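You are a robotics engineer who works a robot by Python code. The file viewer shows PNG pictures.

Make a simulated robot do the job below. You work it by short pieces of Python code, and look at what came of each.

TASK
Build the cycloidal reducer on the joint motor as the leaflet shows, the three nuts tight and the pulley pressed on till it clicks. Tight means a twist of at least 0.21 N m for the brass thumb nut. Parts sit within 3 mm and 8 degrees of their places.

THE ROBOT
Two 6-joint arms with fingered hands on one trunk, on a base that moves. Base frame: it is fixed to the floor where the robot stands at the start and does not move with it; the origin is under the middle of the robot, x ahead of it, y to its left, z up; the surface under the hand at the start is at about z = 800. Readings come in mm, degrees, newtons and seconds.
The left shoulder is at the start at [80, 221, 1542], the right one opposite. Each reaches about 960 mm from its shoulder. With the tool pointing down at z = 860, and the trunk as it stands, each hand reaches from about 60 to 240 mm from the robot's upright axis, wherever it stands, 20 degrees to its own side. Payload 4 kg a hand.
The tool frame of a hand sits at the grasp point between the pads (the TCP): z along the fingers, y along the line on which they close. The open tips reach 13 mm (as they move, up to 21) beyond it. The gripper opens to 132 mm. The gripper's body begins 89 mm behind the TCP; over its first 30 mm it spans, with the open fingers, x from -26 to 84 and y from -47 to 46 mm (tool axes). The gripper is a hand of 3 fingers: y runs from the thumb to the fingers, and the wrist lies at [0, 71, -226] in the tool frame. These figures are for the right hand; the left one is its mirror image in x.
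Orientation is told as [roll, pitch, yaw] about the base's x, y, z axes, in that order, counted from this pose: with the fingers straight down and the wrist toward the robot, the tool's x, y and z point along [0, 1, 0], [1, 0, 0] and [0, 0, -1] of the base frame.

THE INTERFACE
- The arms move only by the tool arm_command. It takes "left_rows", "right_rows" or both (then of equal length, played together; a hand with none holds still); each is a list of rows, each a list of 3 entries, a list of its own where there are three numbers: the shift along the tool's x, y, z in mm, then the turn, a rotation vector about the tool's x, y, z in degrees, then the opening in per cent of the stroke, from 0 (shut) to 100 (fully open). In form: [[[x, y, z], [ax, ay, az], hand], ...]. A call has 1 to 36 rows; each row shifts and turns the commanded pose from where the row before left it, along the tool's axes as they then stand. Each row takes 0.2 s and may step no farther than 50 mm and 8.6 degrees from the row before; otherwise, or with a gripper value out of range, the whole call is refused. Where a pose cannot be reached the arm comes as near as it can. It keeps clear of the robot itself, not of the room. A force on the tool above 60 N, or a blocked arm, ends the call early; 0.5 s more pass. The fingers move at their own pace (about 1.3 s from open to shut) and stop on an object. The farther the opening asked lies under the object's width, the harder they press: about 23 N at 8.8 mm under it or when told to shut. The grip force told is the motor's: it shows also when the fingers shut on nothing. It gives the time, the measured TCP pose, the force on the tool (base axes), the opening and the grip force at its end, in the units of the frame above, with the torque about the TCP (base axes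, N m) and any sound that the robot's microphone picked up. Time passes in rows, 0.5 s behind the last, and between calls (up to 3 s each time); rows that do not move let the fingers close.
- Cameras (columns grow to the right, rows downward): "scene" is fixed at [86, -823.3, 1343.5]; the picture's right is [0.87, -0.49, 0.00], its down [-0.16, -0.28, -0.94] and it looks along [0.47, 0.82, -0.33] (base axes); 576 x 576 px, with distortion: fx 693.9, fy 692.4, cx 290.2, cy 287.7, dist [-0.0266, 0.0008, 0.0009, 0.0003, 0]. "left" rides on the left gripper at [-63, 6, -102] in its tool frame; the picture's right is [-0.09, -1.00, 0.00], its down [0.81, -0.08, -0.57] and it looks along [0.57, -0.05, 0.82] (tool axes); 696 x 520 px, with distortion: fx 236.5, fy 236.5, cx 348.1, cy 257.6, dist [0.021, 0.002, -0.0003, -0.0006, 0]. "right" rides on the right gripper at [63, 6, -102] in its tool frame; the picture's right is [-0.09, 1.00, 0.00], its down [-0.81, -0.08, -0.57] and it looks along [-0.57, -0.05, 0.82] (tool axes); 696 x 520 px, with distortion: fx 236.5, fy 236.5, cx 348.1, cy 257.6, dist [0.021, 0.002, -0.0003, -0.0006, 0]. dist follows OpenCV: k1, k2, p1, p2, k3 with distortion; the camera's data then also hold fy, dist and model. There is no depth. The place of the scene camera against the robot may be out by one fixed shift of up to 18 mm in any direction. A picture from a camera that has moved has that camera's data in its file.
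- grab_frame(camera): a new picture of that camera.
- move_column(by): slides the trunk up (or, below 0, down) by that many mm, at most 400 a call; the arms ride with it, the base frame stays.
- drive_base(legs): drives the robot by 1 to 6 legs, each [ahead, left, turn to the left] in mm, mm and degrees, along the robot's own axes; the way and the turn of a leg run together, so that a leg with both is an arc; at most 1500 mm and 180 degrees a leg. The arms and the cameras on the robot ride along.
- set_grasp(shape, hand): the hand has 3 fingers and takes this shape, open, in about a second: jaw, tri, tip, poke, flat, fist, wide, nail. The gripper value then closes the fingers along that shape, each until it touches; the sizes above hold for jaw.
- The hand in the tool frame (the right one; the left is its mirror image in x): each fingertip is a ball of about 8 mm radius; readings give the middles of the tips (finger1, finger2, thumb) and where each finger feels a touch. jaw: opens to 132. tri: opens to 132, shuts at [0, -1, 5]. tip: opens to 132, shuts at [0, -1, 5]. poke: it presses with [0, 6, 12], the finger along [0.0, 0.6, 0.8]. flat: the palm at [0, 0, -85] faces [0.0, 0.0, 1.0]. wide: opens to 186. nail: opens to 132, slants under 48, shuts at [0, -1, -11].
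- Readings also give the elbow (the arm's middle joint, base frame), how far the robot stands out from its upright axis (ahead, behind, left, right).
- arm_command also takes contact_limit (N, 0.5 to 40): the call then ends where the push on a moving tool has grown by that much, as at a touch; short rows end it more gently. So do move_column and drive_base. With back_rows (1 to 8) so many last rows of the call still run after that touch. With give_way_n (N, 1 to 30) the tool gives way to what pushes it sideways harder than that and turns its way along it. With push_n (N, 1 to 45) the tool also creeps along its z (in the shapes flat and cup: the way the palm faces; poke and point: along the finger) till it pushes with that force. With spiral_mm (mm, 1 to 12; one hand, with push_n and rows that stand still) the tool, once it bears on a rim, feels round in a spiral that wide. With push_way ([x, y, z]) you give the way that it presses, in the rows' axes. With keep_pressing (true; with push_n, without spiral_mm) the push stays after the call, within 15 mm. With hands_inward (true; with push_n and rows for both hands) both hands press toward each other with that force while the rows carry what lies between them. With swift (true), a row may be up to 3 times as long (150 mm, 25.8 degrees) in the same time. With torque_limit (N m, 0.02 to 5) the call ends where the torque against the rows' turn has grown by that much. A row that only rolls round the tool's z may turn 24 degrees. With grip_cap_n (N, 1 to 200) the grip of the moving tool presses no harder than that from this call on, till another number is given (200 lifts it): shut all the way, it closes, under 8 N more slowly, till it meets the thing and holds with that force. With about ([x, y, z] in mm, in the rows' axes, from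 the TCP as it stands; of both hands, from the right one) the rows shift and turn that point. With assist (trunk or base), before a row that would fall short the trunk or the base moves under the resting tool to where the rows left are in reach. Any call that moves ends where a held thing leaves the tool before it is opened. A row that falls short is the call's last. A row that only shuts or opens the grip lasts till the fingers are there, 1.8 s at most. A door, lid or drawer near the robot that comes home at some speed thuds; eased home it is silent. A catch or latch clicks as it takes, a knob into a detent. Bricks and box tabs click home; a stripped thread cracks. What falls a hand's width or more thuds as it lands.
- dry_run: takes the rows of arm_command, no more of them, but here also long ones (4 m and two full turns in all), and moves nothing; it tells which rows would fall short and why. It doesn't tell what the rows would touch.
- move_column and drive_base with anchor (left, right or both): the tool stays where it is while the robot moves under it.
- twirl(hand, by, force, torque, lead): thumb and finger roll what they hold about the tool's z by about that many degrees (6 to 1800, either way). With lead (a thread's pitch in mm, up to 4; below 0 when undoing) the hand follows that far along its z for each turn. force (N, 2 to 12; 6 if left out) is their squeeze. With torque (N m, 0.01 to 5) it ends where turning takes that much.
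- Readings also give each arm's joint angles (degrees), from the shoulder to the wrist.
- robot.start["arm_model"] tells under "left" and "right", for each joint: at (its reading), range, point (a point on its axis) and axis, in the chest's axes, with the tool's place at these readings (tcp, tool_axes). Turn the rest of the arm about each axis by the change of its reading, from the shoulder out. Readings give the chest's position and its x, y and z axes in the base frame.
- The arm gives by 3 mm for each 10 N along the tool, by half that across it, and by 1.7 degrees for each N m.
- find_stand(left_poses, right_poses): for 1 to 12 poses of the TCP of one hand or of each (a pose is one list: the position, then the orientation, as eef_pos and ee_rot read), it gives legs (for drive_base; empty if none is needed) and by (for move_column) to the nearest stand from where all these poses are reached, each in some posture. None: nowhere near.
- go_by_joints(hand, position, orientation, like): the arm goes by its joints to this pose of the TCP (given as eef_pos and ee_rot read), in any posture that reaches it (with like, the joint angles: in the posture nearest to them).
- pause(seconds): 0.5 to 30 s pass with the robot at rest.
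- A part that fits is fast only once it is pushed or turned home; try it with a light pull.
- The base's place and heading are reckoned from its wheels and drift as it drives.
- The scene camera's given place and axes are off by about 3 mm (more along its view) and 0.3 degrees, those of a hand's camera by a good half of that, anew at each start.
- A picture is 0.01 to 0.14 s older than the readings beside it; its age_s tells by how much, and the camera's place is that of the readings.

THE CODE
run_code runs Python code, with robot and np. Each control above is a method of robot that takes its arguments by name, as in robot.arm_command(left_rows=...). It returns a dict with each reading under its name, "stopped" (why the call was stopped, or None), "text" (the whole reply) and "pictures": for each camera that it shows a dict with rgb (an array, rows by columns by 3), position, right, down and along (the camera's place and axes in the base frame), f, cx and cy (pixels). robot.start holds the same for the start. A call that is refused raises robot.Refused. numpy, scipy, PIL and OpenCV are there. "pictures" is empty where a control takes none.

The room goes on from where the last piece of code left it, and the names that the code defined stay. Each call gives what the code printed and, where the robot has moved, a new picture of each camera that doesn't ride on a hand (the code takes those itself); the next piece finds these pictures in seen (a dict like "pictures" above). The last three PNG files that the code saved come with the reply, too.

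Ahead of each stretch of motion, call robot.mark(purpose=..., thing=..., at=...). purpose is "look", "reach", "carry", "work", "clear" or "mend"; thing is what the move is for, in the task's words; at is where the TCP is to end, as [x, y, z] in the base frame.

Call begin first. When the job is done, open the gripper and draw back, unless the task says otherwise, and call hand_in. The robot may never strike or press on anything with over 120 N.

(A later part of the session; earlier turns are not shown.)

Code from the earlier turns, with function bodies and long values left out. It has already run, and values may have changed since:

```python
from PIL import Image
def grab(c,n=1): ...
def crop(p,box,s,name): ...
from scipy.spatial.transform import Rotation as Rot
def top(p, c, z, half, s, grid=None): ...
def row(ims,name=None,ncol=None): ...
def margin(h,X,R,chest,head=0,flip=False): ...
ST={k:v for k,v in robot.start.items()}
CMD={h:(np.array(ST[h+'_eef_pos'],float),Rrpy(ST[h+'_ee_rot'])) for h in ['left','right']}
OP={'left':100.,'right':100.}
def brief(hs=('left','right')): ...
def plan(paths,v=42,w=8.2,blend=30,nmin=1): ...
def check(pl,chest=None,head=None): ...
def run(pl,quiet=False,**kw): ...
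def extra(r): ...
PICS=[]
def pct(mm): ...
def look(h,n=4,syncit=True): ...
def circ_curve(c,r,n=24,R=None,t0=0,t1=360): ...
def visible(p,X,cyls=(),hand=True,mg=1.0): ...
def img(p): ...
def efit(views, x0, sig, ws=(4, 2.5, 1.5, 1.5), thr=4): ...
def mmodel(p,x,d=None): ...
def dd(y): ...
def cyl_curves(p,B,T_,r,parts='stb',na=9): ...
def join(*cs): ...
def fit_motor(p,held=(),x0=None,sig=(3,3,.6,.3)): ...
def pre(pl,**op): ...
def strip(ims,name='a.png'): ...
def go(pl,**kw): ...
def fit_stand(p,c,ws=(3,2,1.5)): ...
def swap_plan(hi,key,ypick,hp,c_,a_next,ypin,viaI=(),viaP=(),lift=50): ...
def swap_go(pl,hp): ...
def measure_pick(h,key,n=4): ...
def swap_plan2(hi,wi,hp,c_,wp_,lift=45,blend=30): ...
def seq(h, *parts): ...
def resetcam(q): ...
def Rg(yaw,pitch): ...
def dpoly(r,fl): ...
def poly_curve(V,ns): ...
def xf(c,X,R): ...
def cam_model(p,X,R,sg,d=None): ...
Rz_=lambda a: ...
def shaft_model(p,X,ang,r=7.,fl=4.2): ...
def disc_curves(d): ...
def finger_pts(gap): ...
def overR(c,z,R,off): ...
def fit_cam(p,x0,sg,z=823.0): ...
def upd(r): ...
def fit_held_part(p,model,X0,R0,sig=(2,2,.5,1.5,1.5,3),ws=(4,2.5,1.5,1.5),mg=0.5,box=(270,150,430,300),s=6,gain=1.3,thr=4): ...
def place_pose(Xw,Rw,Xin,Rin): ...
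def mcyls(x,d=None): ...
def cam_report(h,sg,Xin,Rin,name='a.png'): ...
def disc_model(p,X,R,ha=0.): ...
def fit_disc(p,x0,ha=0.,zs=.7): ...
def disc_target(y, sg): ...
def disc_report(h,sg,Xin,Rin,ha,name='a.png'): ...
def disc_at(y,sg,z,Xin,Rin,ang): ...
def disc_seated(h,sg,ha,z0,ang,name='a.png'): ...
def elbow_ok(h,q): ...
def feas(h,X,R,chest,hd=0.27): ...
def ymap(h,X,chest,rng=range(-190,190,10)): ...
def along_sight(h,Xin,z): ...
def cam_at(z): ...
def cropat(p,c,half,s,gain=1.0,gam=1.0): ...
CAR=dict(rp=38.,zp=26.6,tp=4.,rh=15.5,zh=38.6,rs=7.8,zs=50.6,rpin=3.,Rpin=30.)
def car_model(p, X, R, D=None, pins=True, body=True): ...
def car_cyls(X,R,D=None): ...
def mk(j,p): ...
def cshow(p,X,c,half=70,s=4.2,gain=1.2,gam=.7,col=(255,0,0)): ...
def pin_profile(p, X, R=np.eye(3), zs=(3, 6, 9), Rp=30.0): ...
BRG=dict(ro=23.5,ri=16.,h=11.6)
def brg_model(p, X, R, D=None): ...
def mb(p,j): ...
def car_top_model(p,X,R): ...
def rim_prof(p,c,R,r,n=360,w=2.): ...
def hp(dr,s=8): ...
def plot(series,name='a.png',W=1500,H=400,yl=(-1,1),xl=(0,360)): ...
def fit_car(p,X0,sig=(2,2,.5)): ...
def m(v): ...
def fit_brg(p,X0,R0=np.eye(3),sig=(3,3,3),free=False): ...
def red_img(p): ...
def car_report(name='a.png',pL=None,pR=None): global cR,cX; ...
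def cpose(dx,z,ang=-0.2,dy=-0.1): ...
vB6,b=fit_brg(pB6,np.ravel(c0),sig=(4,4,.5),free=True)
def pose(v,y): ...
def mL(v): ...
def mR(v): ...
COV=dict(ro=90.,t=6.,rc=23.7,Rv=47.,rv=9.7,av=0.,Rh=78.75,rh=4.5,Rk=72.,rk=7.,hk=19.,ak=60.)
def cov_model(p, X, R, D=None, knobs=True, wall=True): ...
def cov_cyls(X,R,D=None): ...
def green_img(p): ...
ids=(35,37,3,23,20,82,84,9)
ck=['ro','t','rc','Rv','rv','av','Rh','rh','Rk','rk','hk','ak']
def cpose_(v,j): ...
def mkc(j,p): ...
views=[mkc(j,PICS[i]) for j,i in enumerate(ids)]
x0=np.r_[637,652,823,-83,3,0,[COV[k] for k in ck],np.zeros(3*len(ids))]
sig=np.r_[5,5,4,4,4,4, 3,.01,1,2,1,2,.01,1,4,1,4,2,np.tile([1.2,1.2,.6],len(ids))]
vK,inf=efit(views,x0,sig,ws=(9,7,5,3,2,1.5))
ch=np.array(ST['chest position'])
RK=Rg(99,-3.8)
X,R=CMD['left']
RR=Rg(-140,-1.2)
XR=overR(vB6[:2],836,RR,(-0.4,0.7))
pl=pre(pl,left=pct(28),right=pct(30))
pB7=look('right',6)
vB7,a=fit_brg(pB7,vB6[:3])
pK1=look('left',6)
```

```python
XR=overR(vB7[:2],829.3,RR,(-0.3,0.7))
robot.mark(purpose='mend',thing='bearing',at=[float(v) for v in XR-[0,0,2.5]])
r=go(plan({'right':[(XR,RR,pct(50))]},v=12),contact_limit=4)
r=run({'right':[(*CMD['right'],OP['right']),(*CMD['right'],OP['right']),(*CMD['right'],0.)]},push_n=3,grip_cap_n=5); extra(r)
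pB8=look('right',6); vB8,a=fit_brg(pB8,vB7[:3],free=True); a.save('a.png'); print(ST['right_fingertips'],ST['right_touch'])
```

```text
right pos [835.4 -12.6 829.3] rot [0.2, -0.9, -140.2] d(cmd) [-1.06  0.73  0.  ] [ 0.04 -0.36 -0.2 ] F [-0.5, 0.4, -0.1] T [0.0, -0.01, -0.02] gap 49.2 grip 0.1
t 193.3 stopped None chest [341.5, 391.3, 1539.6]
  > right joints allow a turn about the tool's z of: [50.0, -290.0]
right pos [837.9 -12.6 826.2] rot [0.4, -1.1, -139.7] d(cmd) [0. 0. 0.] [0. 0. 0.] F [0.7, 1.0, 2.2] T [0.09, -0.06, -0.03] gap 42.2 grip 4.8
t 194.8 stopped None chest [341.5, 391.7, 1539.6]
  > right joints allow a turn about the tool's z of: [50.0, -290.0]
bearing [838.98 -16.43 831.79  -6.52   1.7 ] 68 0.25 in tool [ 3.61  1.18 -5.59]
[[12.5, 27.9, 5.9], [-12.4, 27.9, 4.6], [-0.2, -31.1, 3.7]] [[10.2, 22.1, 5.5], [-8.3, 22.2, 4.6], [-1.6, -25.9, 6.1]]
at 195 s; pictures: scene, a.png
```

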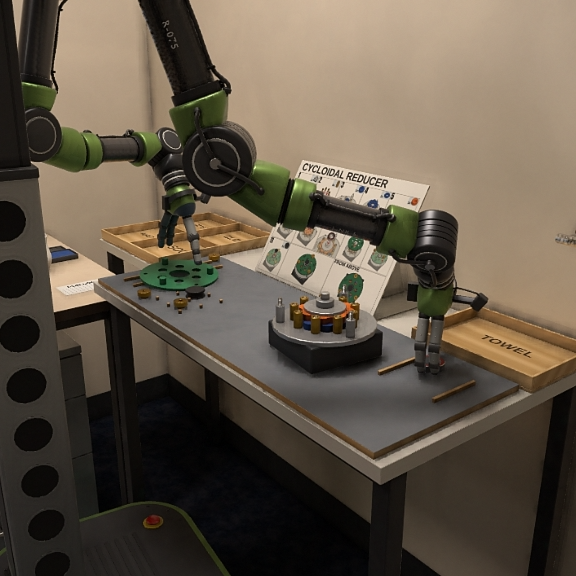

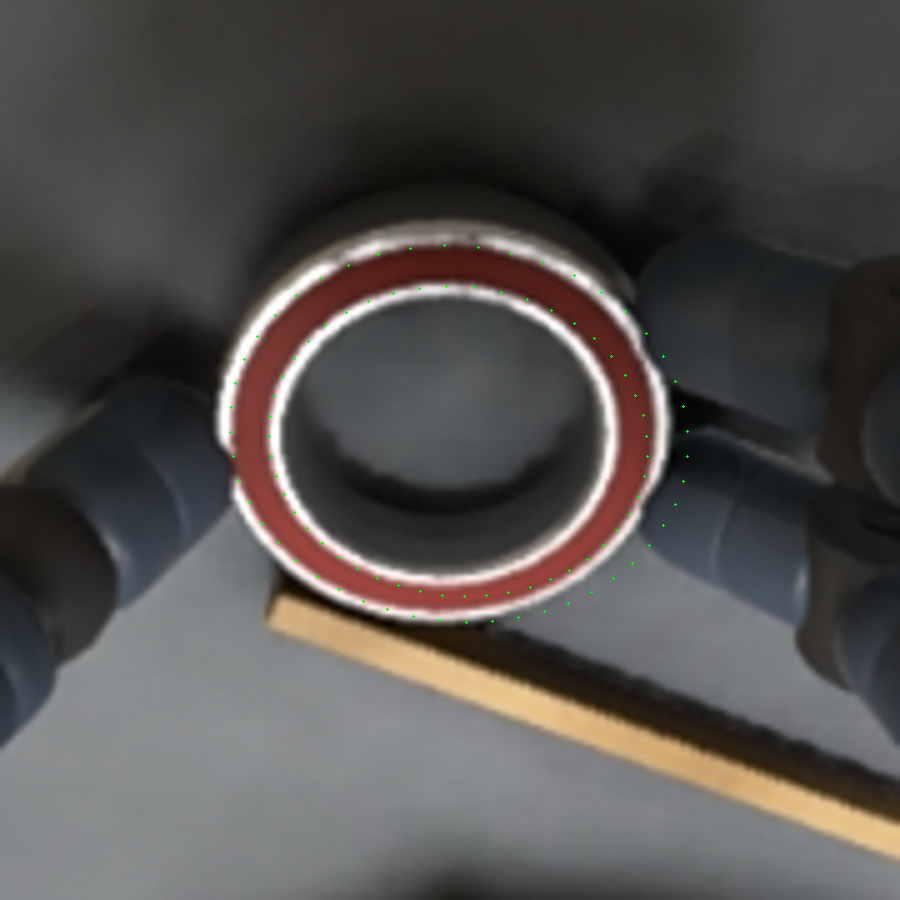

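```python
vB8,a=fit_brg(pB8,pB8['X']+pB8['R']@[-0.5,-0.7,3],sig=(2,2,1),free=True); a.save('a.png')
bX=pB8['R'].T@(vB8[:3]-pB8['X']); bR=pB8['R'].T@np.eye(3); print(pB8['X'],bX)
```

```text
bearing [837.68 -12.53 823.27  -0.1   -0.12] 96 0.12 in tool [-0.27 -0.51  2.87]
[837.48 -13.02 826.15] [-0.27 -0.51  2.87]
at 195 s; pictures: a.png
```

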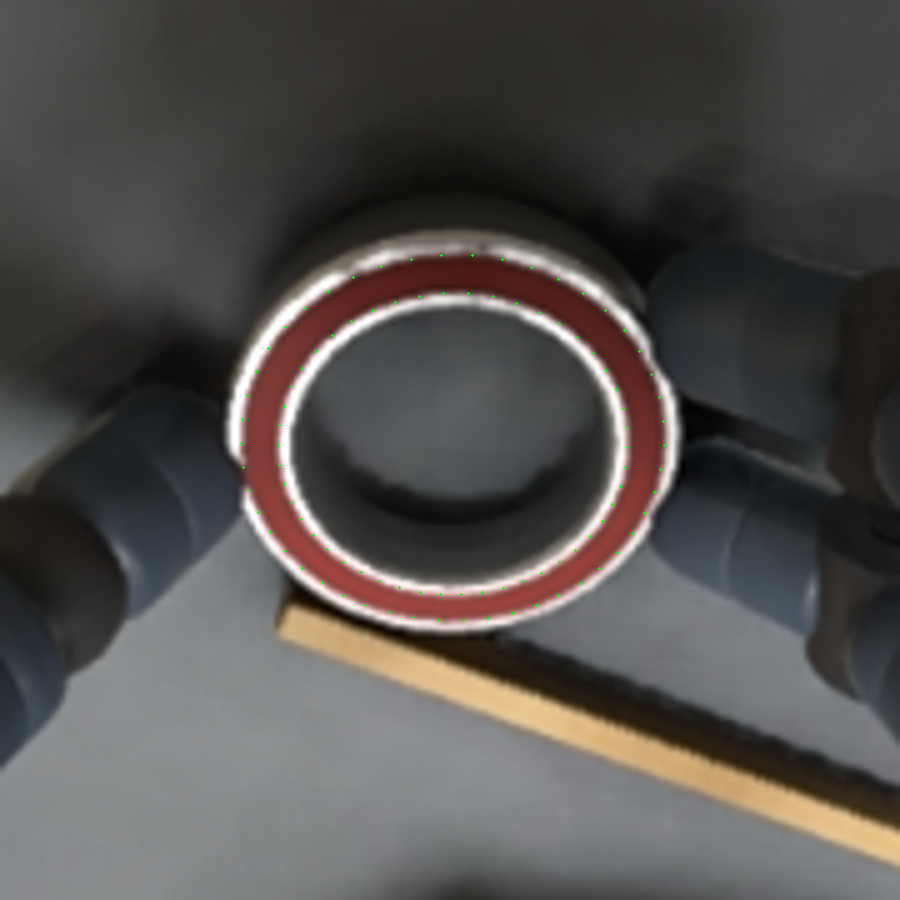

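```python
Xr,Rr=CMD['right']
XR,RR=place_pose([714.6,135.1,927.5],np.eye(3),bX,bR)
pl=plan({'right':[(Xr+[0,0,60],None,None),(np.r_[Xr[:2]+.35*(XR[:2]-Xr[:2]),952],None,None),(np.r_[XR[:2],956],RR,None),(XR,RR,None)]},v=38,blend=22)
print(np.round([q[0] for q in pl['right']]))
robot.mark(purpose='carry',thing='bearing',at=[float(v) for v in XR])
r=go(pl)
def brg_report(name='a.png'):
    global bX
    p=look('right',6); v,a=fit_brg(p,p['X']+p['R']@bX,sig=(1.5,1.5,1),free=True); bX=p['R'].T@(v[:3]-p['X'])
    y,i1=fit_motor(p,[(v[0],v[1],v[2]-12,v[2],23.5),(714.5,135,892,899.4,37)],sig=(3,3,.8,.3))
    ring=lambda Q: np.hypot(*((p['position'][:2]+(Q[:,:2]-p['position'][:2])*((v[2]-p['position'][2])/(Q[:,2]-p['position'][2]))[:,None])-v[:2]).T)
    def m(u): X=np.array([u[0],u[1],871.9+y[2]]); return join(circ_curve(X+[0,0,CAR['zp']-.3],CAR['rp'],72),cyl_curves(p,X+[0,0,CAR['zh']],X+[0,0,CAR['zs']-.7],CAR['rs'],'st',12))
    u,i2=efit([(p,m,lambda u,Q:visible(p,Q,mg=2)&((ring(Q)>31)|(ring(Q)<14)))],y[:2],[1.5,1.5],ws=(3,2,1.5),thr=3)
    print('carrier',u,i2['n'],i2['med'],'bearing-carrier',v[:2]-u,'bearing-motor',v[:2]-y[:2],'top z',v[2]-y[2])
    strip([a,cshow(p,[(m(u)[0][i2['D'][0][0]],(0,255,0)),(mmodel(p,y)[0][i1['D'][0][0]],(255,0,0))],v[:3],150,3,1,1)],name); return p,v,u,y
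pB9,vB9,uC,yM=brg_report()
```

```text
[[837. -13. 845.]
 [836. -11. 879.]
 [824.   3. 907.]
 [808.  22. 931.]
 [791.  43. 950.]
 [769.  69. 953.]
 [747.  95. 954.]
 [725. 122. 955.]
 [714. 135. 942.]
 [714. 135. 930.]]
right pos [712.1 135.4 930.2] rot [0.4, -1.1, -139.7] d(cmd) [-2.31  0.78 -0.18] [-0.01 -0.   -0.02] F [0.3, -0.2, -0.5] T [-0.03, -0.02, -0.02] gap 42.2 grip 4.6
t 197.3 stopped None chest [339.6, 391.3, 1541.0]
  > right joints allow a turn about the tool's z of: [40.0, -60.0]
bearing [712.25 135.46 927.32  -0.08  -0.63] 96 0.12 in tool [-0.14 -0.37  2.9 ]
right motor [714.31 134.22  -0.22   0.59] n 334 0.26 [0.02 0.03 0.1  0.02]
carrier [714.77 133.83] 69 0.34 bearing-carrier [-2.52  1.63] bearing-motor [-2.06  1.23] top z 927.5454154340805
at 197 s; pictures: scene, a.png
```

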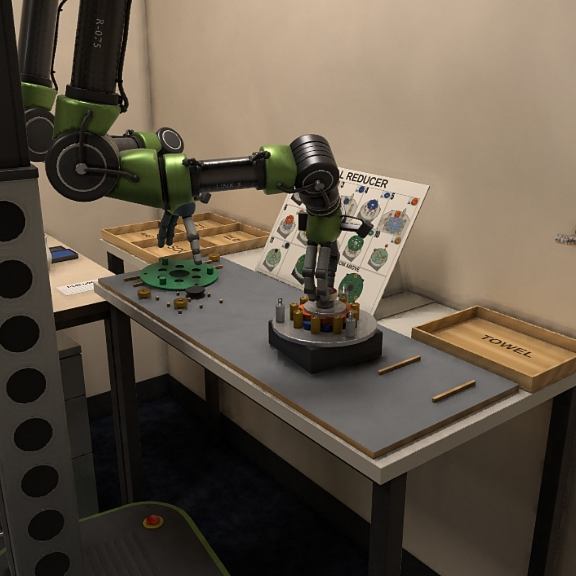

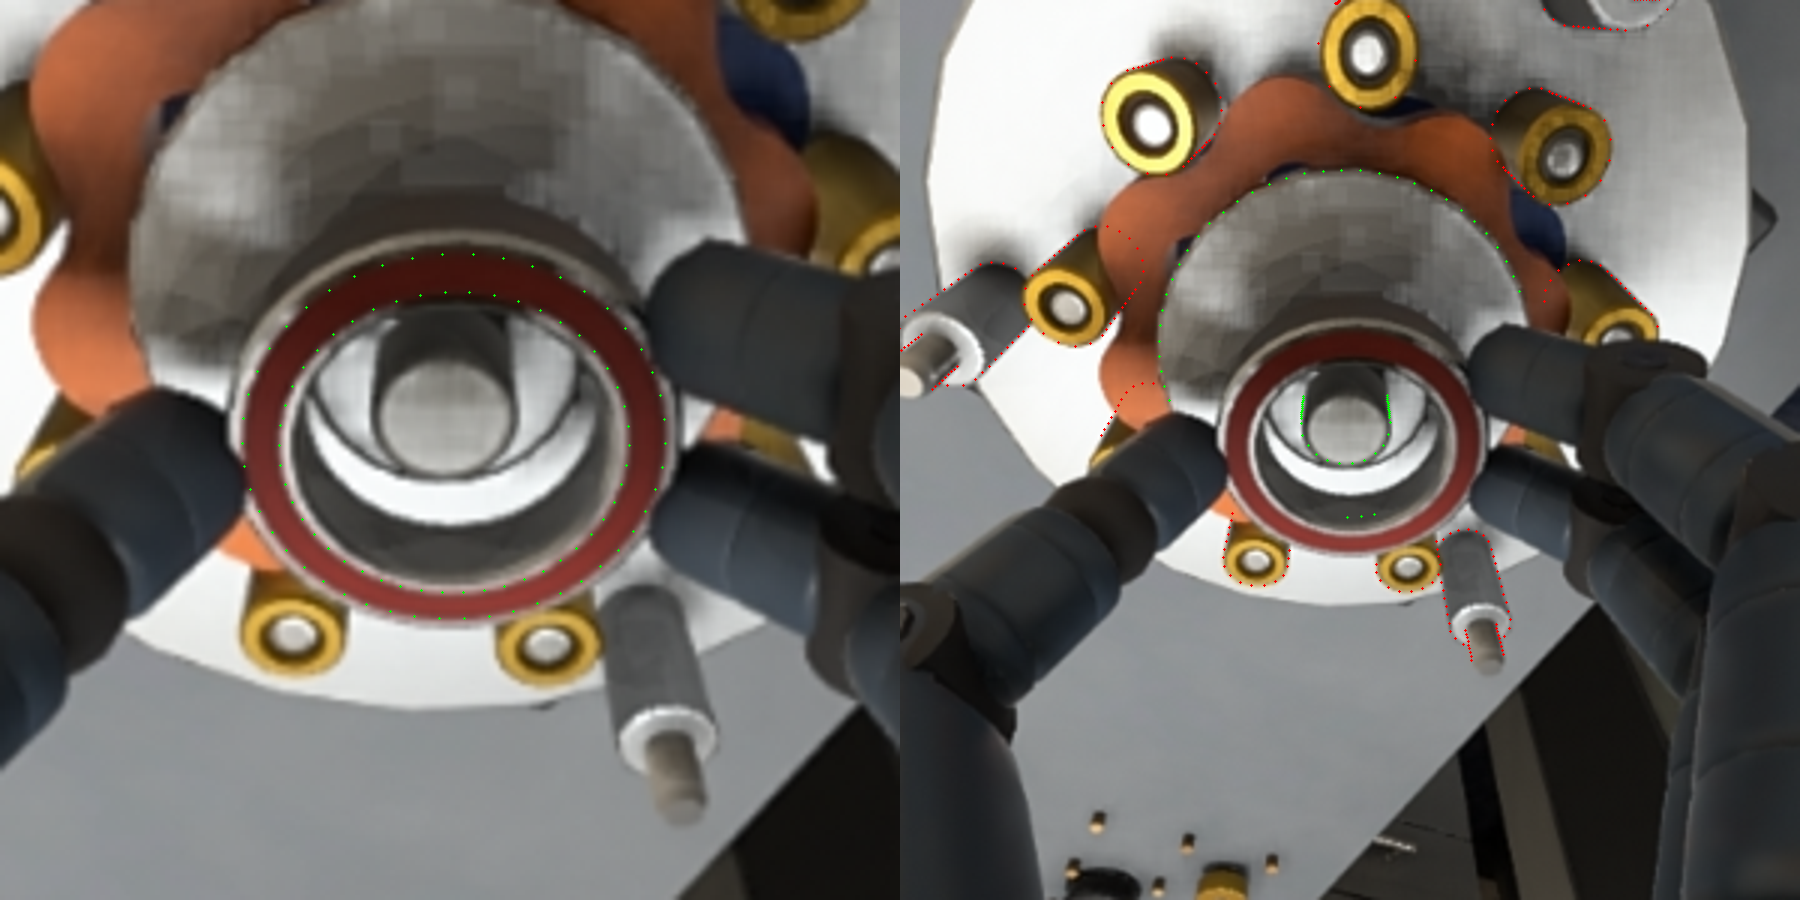

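```python
X,R=CMD['right']; d=np.array([2.3,-1.4,0])
ps=[(X+d*f+[0,0,-dz],R,0.) for f,dz in [(.5,.6),(1,1.3),(1,2.2),(1,3.2),(1,4.2),(1,5.2),(1,6.4),(1,8),(1,10),(1,12),(1,13.6),(1,15),(1,16),(1,17),(1,18),(1,19)]]
robot.mark(purpose='carry',thing='bearing',at=[float(v) for v in X+d-[0,0,16]])
r=go({'right':ps},contact_limit=4)
pB9,vB9,uC,yM=brg_report()
```

```text
right pos [715.9 134.2 922.8] rot [0.3, -1.1, -139.8] d(cmd) [0. 0. 0.] [0. 0. 0.] F [-1.9, 0.3, 2.2] T [0.0, 0.03, -0.02] gap 32.2 grip 5.4
t 199.9 stopped stopped in row 10 (right hand): the force on the tool changed by as much as was asked; the commanded pose now lies on the row's line, as far along as the tool got chest [340.9, 390.9, 1539.5]
  > right joints allow a turn about the tool's z of: [40.0, -60.0]
  > stopped in row 10 (right hand): the force on the tool changed by as much as was asked; the commanded pose now lies on the row's line, as far along as the tool got
bearing [717.47 133.62 921.38  -8.1    9.92] 60 0.27 in tool [ 1.14 -1.48  1.84]
right motor [714.27 135.19  -0.2    0.54] n 336 0.24 [0.02 0.02 0.09 0.02]
carrier [715.66 134.98] 66 0.25 bearing-carrier [ 1.81 -1.36] bearing-motor [ 3.2  -1.57] top z 921.5774321946892
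at 200 s; pictures: scene, a.png
```

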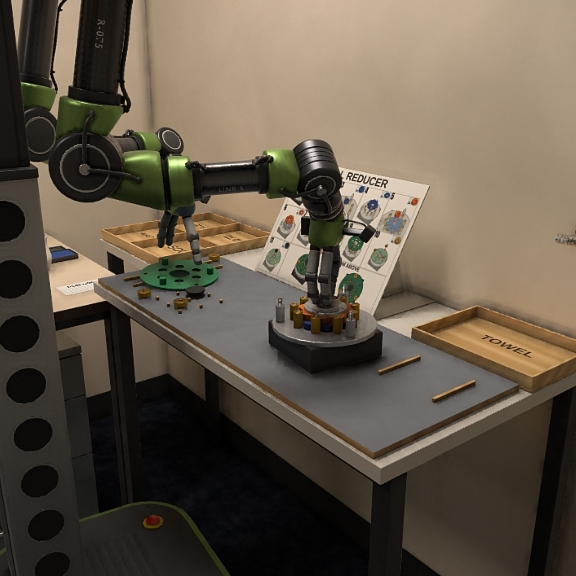

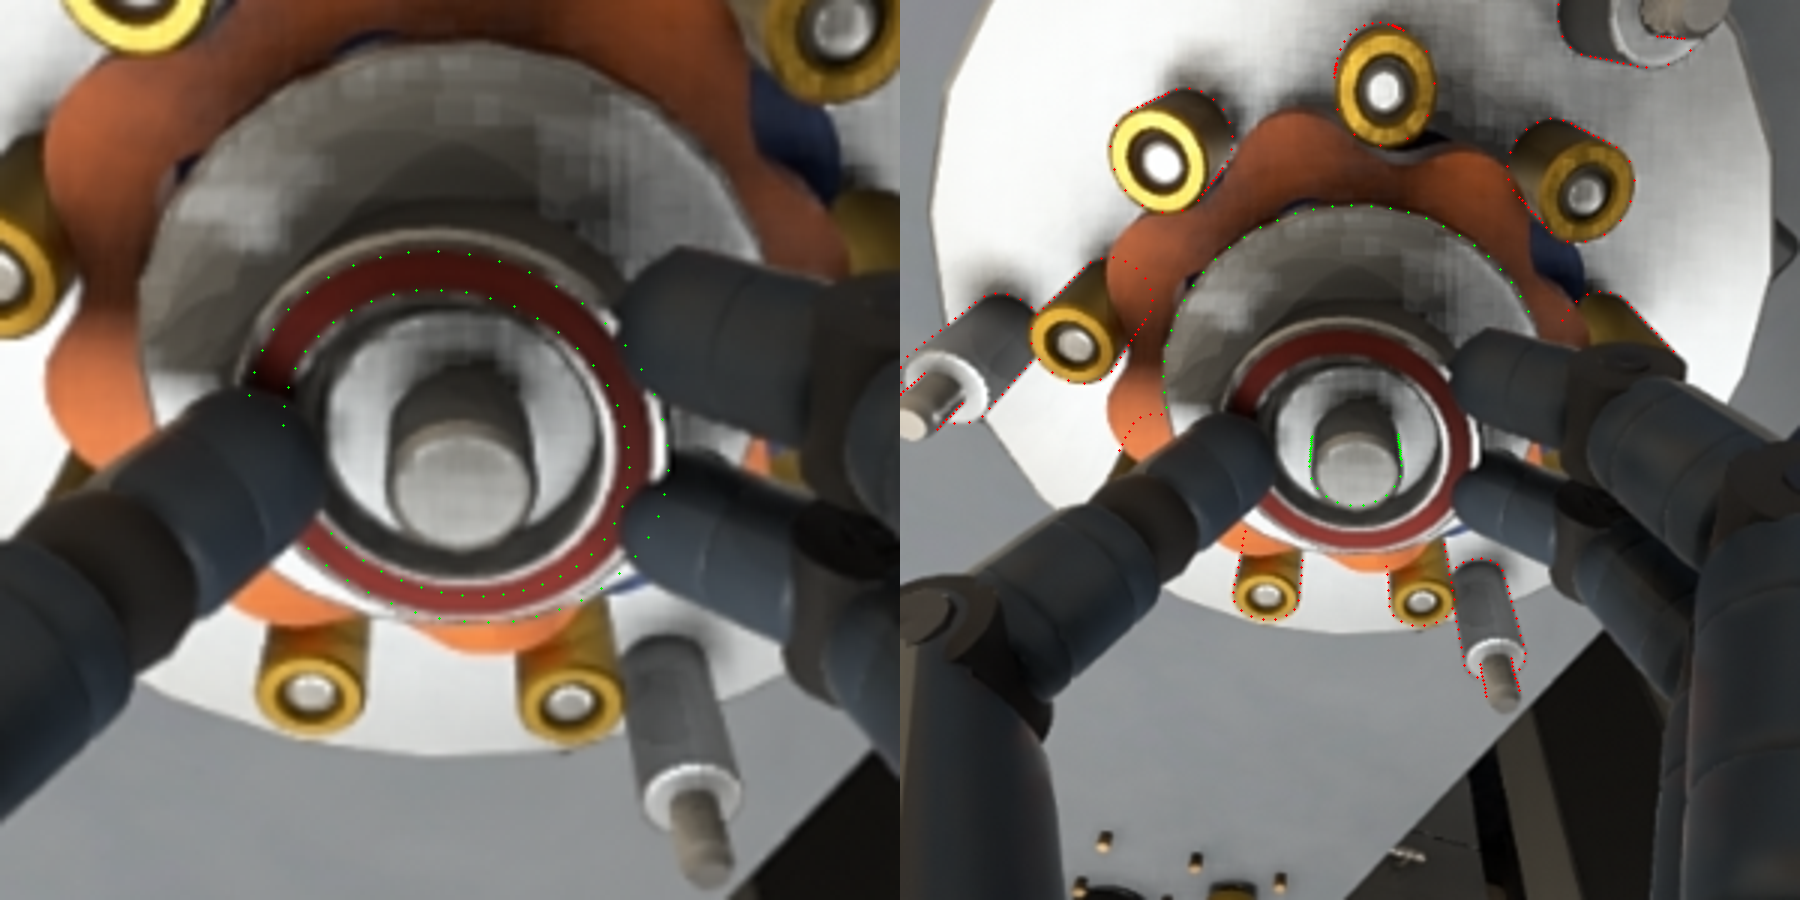

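```python
p=pB9; q=red_img(p); print(ST['right_fingertips'],ST['right_touch'],p['X'])
def bm(v):
    R=Rot.from_rotvec(np.radians([v[3],v[4],0])).as_matrix(); return join(circ_curve(v[:3],BRG['s1'],48,R),circ_curve(v[:3],BRG['s2'],48,R))
res=[]
for z in (919,921):
  for t in ((0,0),(-6,7),(-10,12),(6,-7)):
    v,inf=efit([(q,bm,lambda v,X:visible(p,X,mg=1.5))],[716,135,z,*t],[4,4,4,15,15],ws=(6,4,3,2,1.5)); res.append((inf['med']/inf['n'],v,inf))
    print(v,inf['n'],inf['med'])
_,v,inf=min(res,key=lambda r:r[0]); vB9=v
Rb=Rot.from_rotvec(np.radians([v[3],v[4],0])).as_matrix(); print('axis',Rb[:,2],'bottom centre',v[:3]-12*Rb[:,2],'in tool',p['R'].T@(v[:3]-p['X']),p['R'].T@Rb[:,2])
a=cshow(p,bm(v)[0][inf['D'][0][0]],v[:3],70,7,1.2,.8,col=(0,255,0))
S=grab('scene',8,) if False else seen['scene']
strip([a,crop(S,(295,270,355,330),16,'b.png')])
```

```text
[[12.3, 24.4, 4.5], [-11.4, 23.6, 4.7], [-0.3, -22.6, 3.6]] [[9.9, 19.8, 6.2], [-9.9, 20.1, 6.2], [-2.0, -22.8, 11.1]] [715.63 133.56 923.24]
[717.92 135.25 920.18   3.47   1.93] 70 0.36
[716.74 135.82 916.25  -4.01   7.39] 73 0.13
[716.74 135.83 916.26  -4.07   7.46] 73 0.13
[717.76 135.4  919.86   4.03   3.07] 69 0.35
[717.37 135.85 918.93   5.33   5.95] 69 0.27
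[717.61 134.82 921.44  -0.68  15.84] 69 0.26
[717.63 133.35 922.39  -9.55  12.6 ] 65 0.31
[717.71 135.45 919.74   4.14   3.1 ] 70 0.43
axis [0.13 0.07 0.99] bottom centre [715.2  134.99 904.38] in tool [-1.04 -2.44  6.94] [ 0.04 -0.12 -0.99]
at 200 s; pictures: b.png, a.png
```

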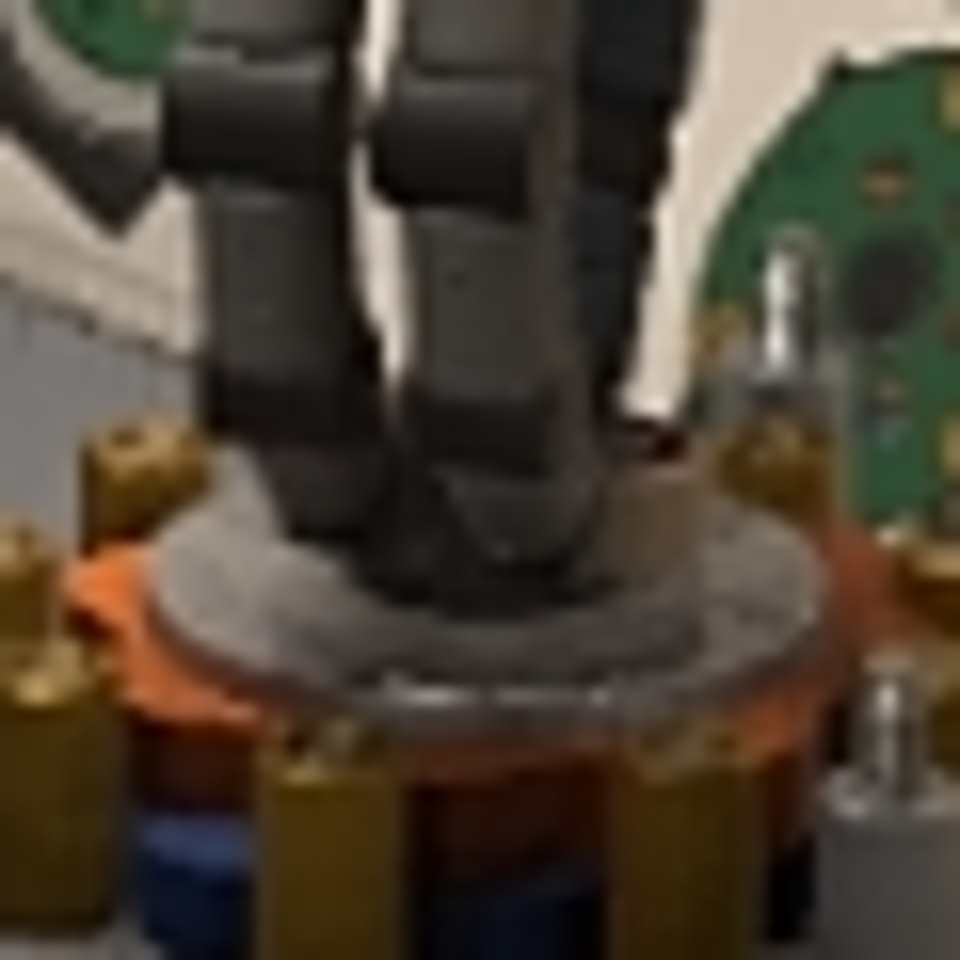

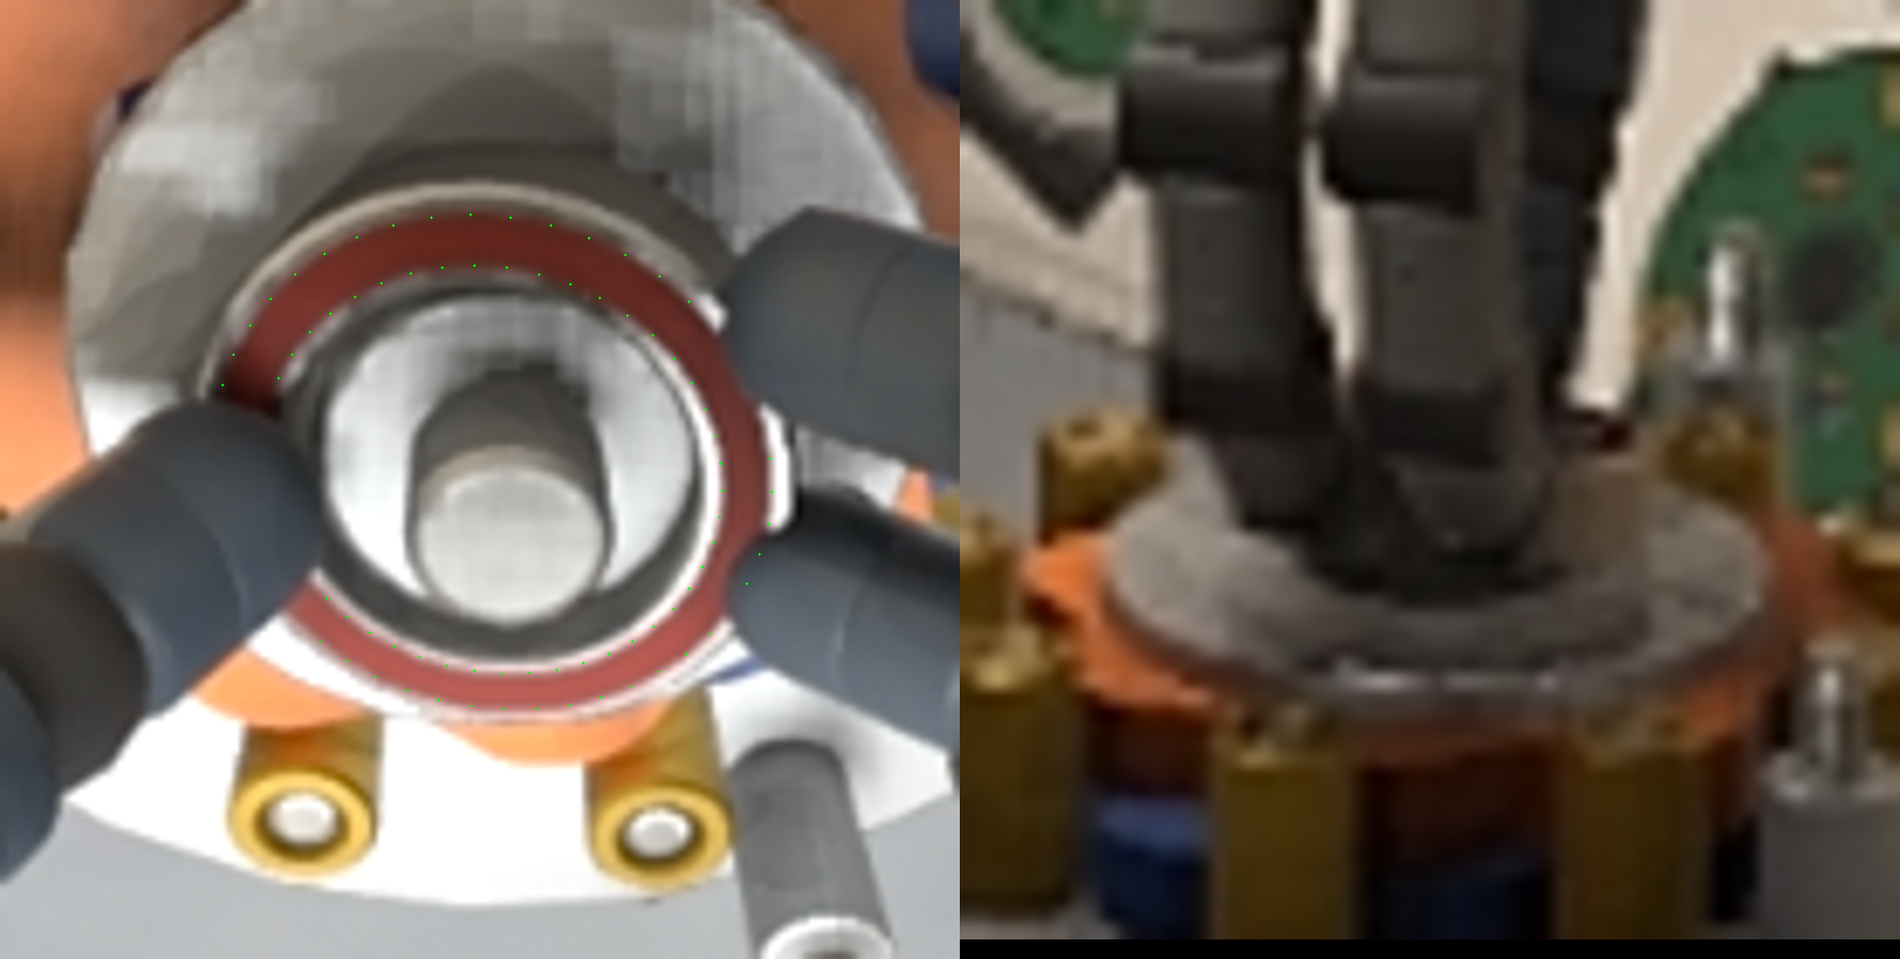

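```python
X,R=CMD['right']
robot.mark(purpose='clear',thing='bearing',at=[float(v) for v in X+[0,0,2]])
r=run({'right':[(X+[0,0,1.5],R,pct(56)),(X+[0,0,2.5],R,pct(56))]}); extra(r)
def brg_seat(p,zs=(911.4,914,917),ts=((0,0),(-4,7))):
    q=red_img(p); res=[]
    for z in zs:
        for t in ts:
            v,inf=efit([(q,bm,lambda v,X:visible(p,X,mg=1.5))],[715,135,z,*t],[4,4,4,15,15],ws=(6,4,3,2,1.5)); res.append((inf['med']/max(inf['n'],1),v,inf))
    _,v,inf=min(res,key=lambda r:r[0]); y,i1=fit_motor(p,[(v[0],v[1],v[2]-12,v[2],23.5),(714.5,135,892,899.4,37)],sig=(3,3,.8,.3))
    print('bearing',v,inf['n'],inf['med'],'top z',v[2]-y[2],'offset',v[:2]-y[:2])
    return v,y,cshow(p,bm(v)[0][inf['D'][0][0]],v[:3],100,6,1.1,.9,col=(0,255,0))
pB10=look('right',6); vB10,yM,a=brg_seat(pB10); a.save('a.png')
```

```text
right pos [714.5 134.  925. ] rot [0.4, -1.1, -139.7] d(cmd) [-1.13  0.44 -0.74] [-0.09 -0.05  0.05] F [0.0, 0.2, 0.8] T [0.02, 0.01, -0.01] gap 53.4 grip 0.1
t 201.0 stopped None chest [341.3, 391.0, 1539.6]
  > right joints allow a turn about the tool's z of: [40.0, -60.0]
right motor [713.56 134.71   0.3    0.57] n 338 0.26 [0.02 0.02 0.09 0.02]
bearing [716.03 135.45 916.54  -3.71   7.45] 96 0.13 top z 916.2413882585391 offset [2.47 0.74]
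at 201 s; pictures: scene, a.png
```

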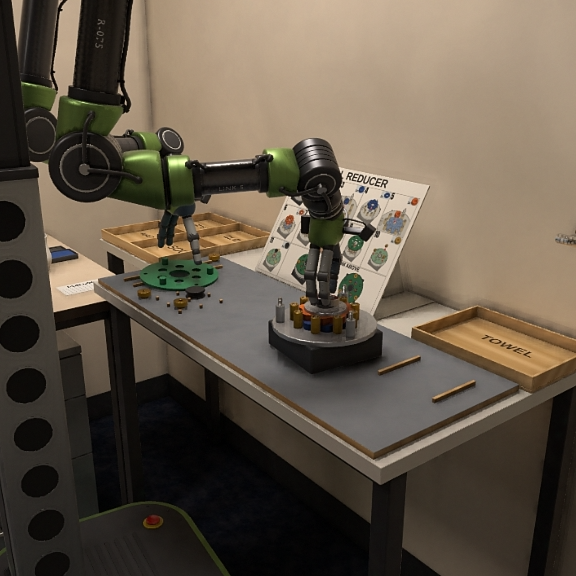

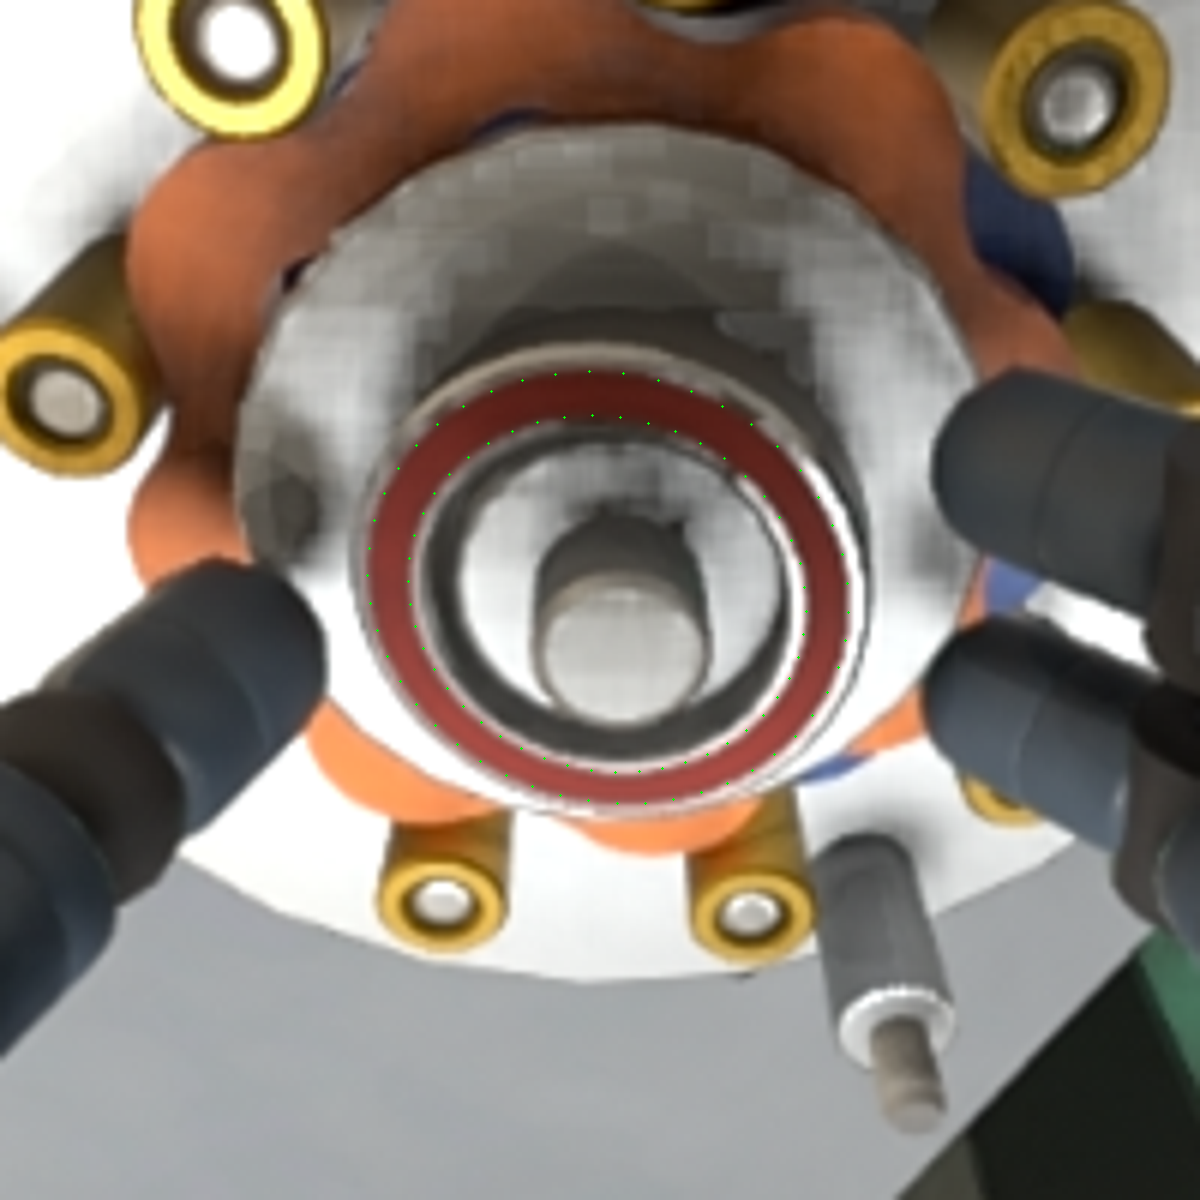

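```python
X,R=CMD['right']; RP=Rg(-150,-1.0); c=np.array([714.9,135.0])
Xp=overR(c,940,RP,(0,1.5))
pl=seq('right',('path',[(X+[0,0,13],None,pct(50)),(Xp+[0,0,1],RP,pct(19))],dict(v=8,blend=4)),('grip',pct(19)))
robot.mark(purpose='mend',thing='bearing',at=[float(v) for v in Xp-[0,0,12]])
r=go(pl)
p=look('right',6); v,y,a=brg_seat(p,zs=(916,),ts=((-4,7),)); print(ST['right_fingertips'], p['R'].T@(v[:3]-p['X'])); a.save('a.png')
```

```text
right pos [718.6 136.2 940.8] rot [-0.2, -1.0, -150.2] d(cmd) [ 2.33  0.41 -0.2 ] [ 0.17  0.1  -0.2 ] F [-0.5, 1.0, 0.3] T [0.01, -0.01, -0.01] gap 22.0 grip 5.4
t 202.8 stopped None chest [341.4, 391.0, 1539.6]
  > right joints allow a turn about the tool's z of: [30.0, -70.0]
right motor [714.98 134.97   0.65   0.58] n 289 0.25 [0.03 0.03 0.11 0.02]
bearing [717.32 135.62 916.65  -3.44   7.72] 58 0.13 top z 915.9976858213589 offset [2.34 0.65]
[[11.7, 17.5, 5.3], [-12.6, 18.1, 5.3], [0.5, -18.4, 4.3]] [ 0.23  0.61 24.34]
at 203 s; pictures: scene, a.png
```

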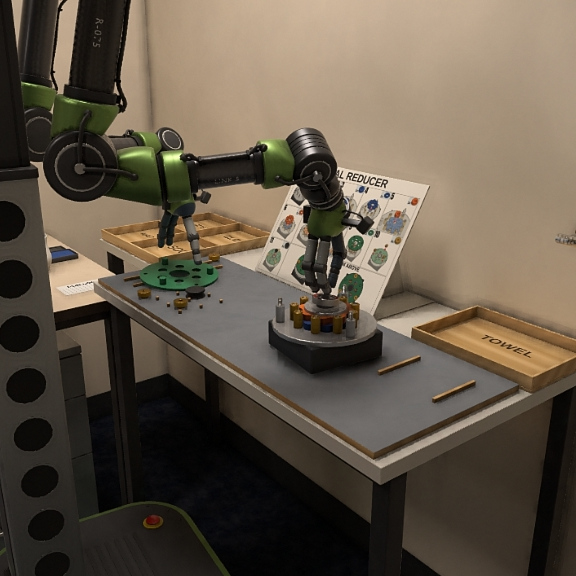

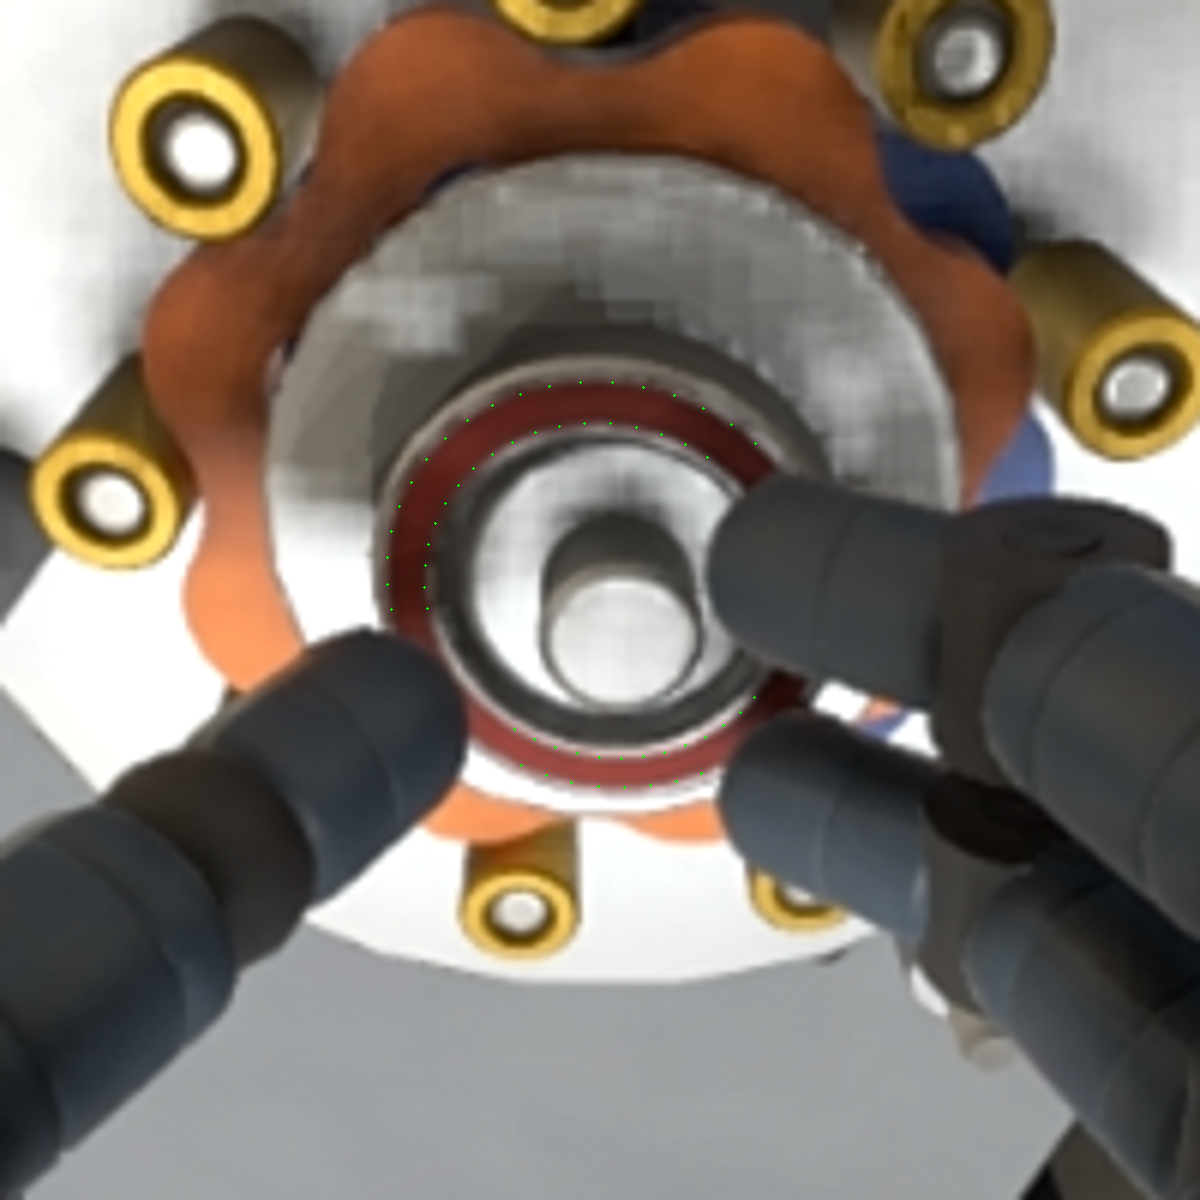

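```python
X,R=CMD['right']
ps=[(X+[0,0,-dz],R,OP['right']) for dz in (2,4,5.3,6.5,7.7,8.9,10.1,11.3,12.3,13.3,14.3,15.3,16.3,17.3)]
robot.mark(purpose='work',thing='bearing',at=[float(v) for v in X-[0,0,14]])
r=go({'right':ps},contact_limit=8)
p=look('right',6); v,y,a=brg_seat(p); print(ST['right_fingertips'],ST['right_touch'], p['R'].T@(v[:3]-p['X'])); a.save('a.png')
```

```text
right pos [716.5 135.5 926. ] rot [0.0, -0.8, -150.2] d(cmd) [-1.62 -0.79  2.32] [-0.01 -0.21 -0.02] F [-0.1, 0.0, 6.7] T [0.05, -0.04, 0.0] gap 20.1 grip 0.1
t 206.2 stopped None chest [339.2, 391.1, 1541.1]
  > right joints allow a turn about the tool's z of: [30.0, -70.0]
right motor [713.81 135.08   0.22   0.56] n 298 0.25 [0.02 0.02 0.1  0.02]
bearing [714.51 135.56 911.1    0.76   0.45] 45 0.11 top z 910.8814969493677 offset [0.7  0.48]
[[11.7, 17.5, 5.3], [-12.6, 18.1, 5.3], [0.0, -17.7, 4.1]] [[6.5, 16.9, 14.3], [-9.2, 17.4, 14.9], [1.5, -19.0, 13.3]] [-0.51  2.12 15.24]
at 206 s; pictures: scene, a.png
```

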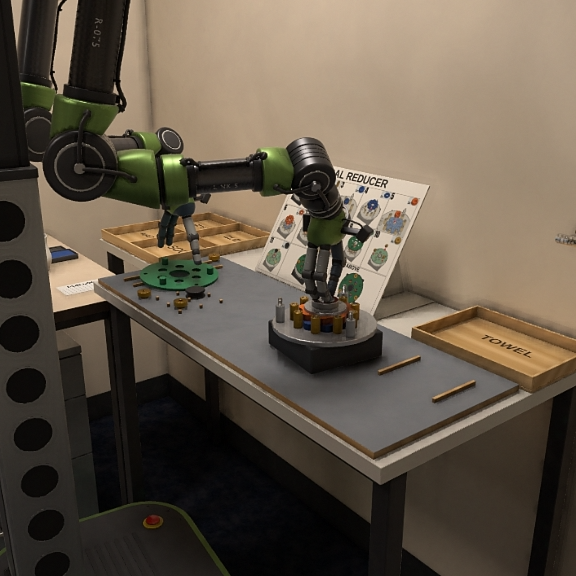

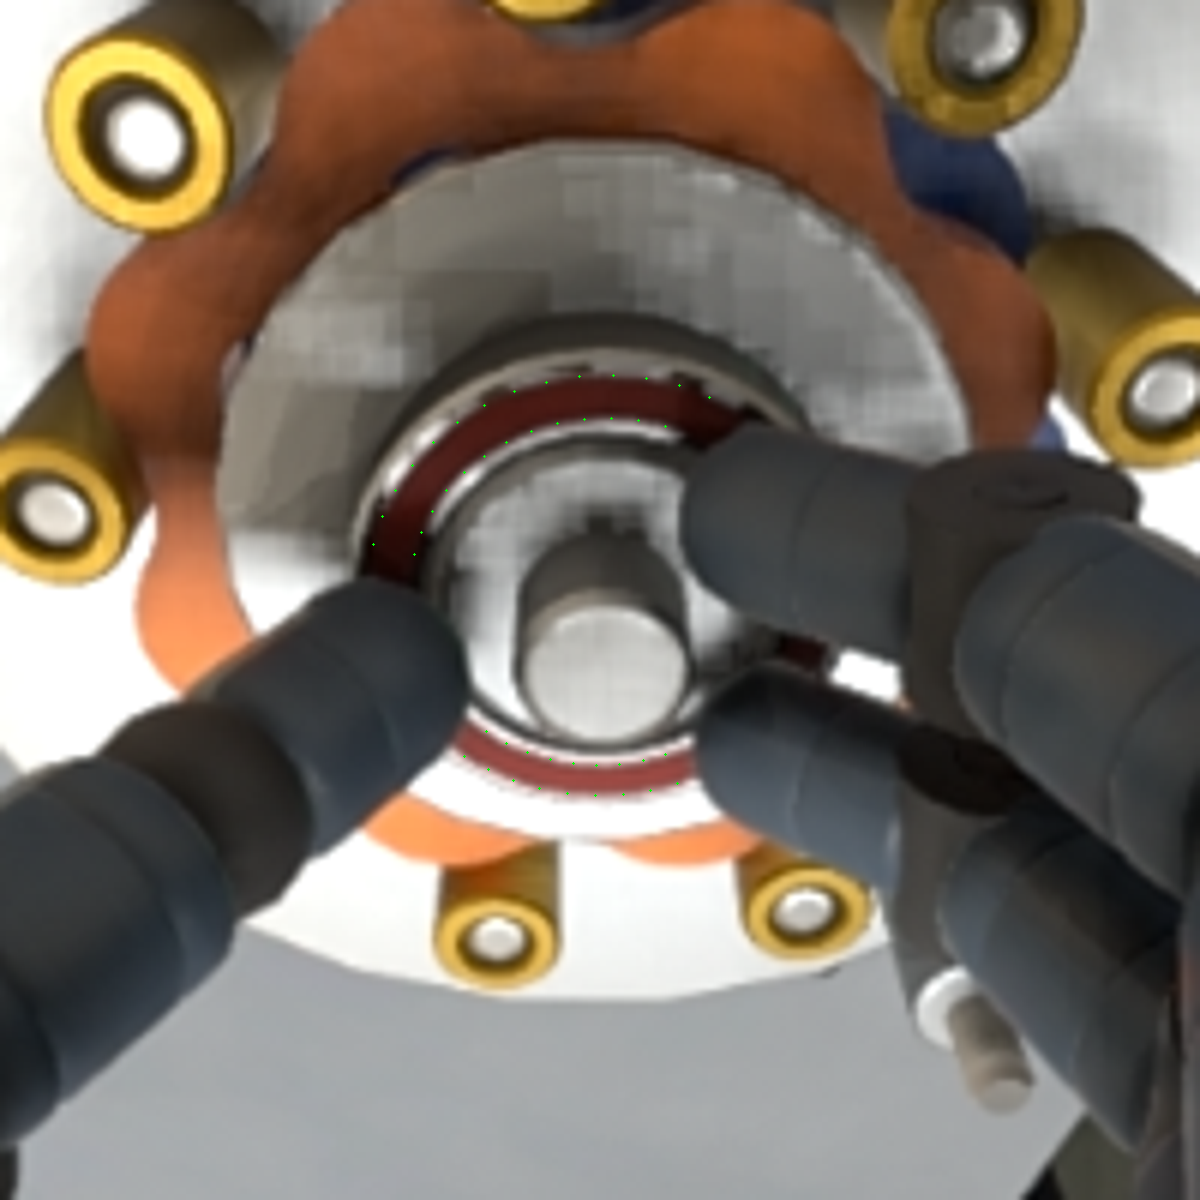

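```python
X,R=CMD['right']; RW=Rg(-137,-1); XW=np.array([832,-8,945.])
pl=plan({'right':[(X+[0,0,32],None,pct(30)),(XW,RW,pct(70))]},v=45,blend=25)
robot.mark(purpose='clear',thing='bearing',at=[float(v) for v in XW])
r=go(pl,grip_cap_n=12)
robot.mark(purpose='reach',thing='green cover',at=[640.,642.,822.])
r=upd(robot.set_grasp(shape='wide',hand='left')); OP['left']=100.; extra(r); brief('left'); print(ST['left_fingertips'],ST['left_shape'],ST['left_elbow'])
pK2=look('left',6); pW=look('right',8)
strip([Image.fromarray(pK2['rgb']).resize((1044,780),Image.BICUBIC),Image.fromarray(pW['rgb']).crop((200,200,500,460)).resize((900,780),Image.BICUBIC)])
```

```text
right pos [831.4  -7.6 943.1] rot [-0.4, -1.2, -137.0] d(cmd) [-0.6  0.4 -1.9] [ 0.16  0.42 -0.01] F [0.0, 0.3, -0.7] T [-0.02, 0.02, -0.03] gap 69.8 grip 0.0
t 208.2 stopped None chest [341.7, 390.5, 1539.3]
  > right joints allow a turn about the tool's z of: [60.0, -50.0]
left pos [638.9 638.6 884.5] rot [-0.2, -3.6, 98.9] d(cmd) [-1.1  -1.25 -0.96] [ 0.09 -0.03 -0.  ] F [-0.5, 0.4, 0.3] T [0.05, 0.01, 0.01] gap 185.6 grip 0.0
t 209.1 stopped None chest [341.8, 390.6, 1539.3]
[[-12.6, 101.4, -11.4], [12.6, 102.5, -11.6], [-0.1, -103.7, -14.7]] wide [313.1, 570.0, 1180.0]
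at 209 s; pictures: scene, a.png
```

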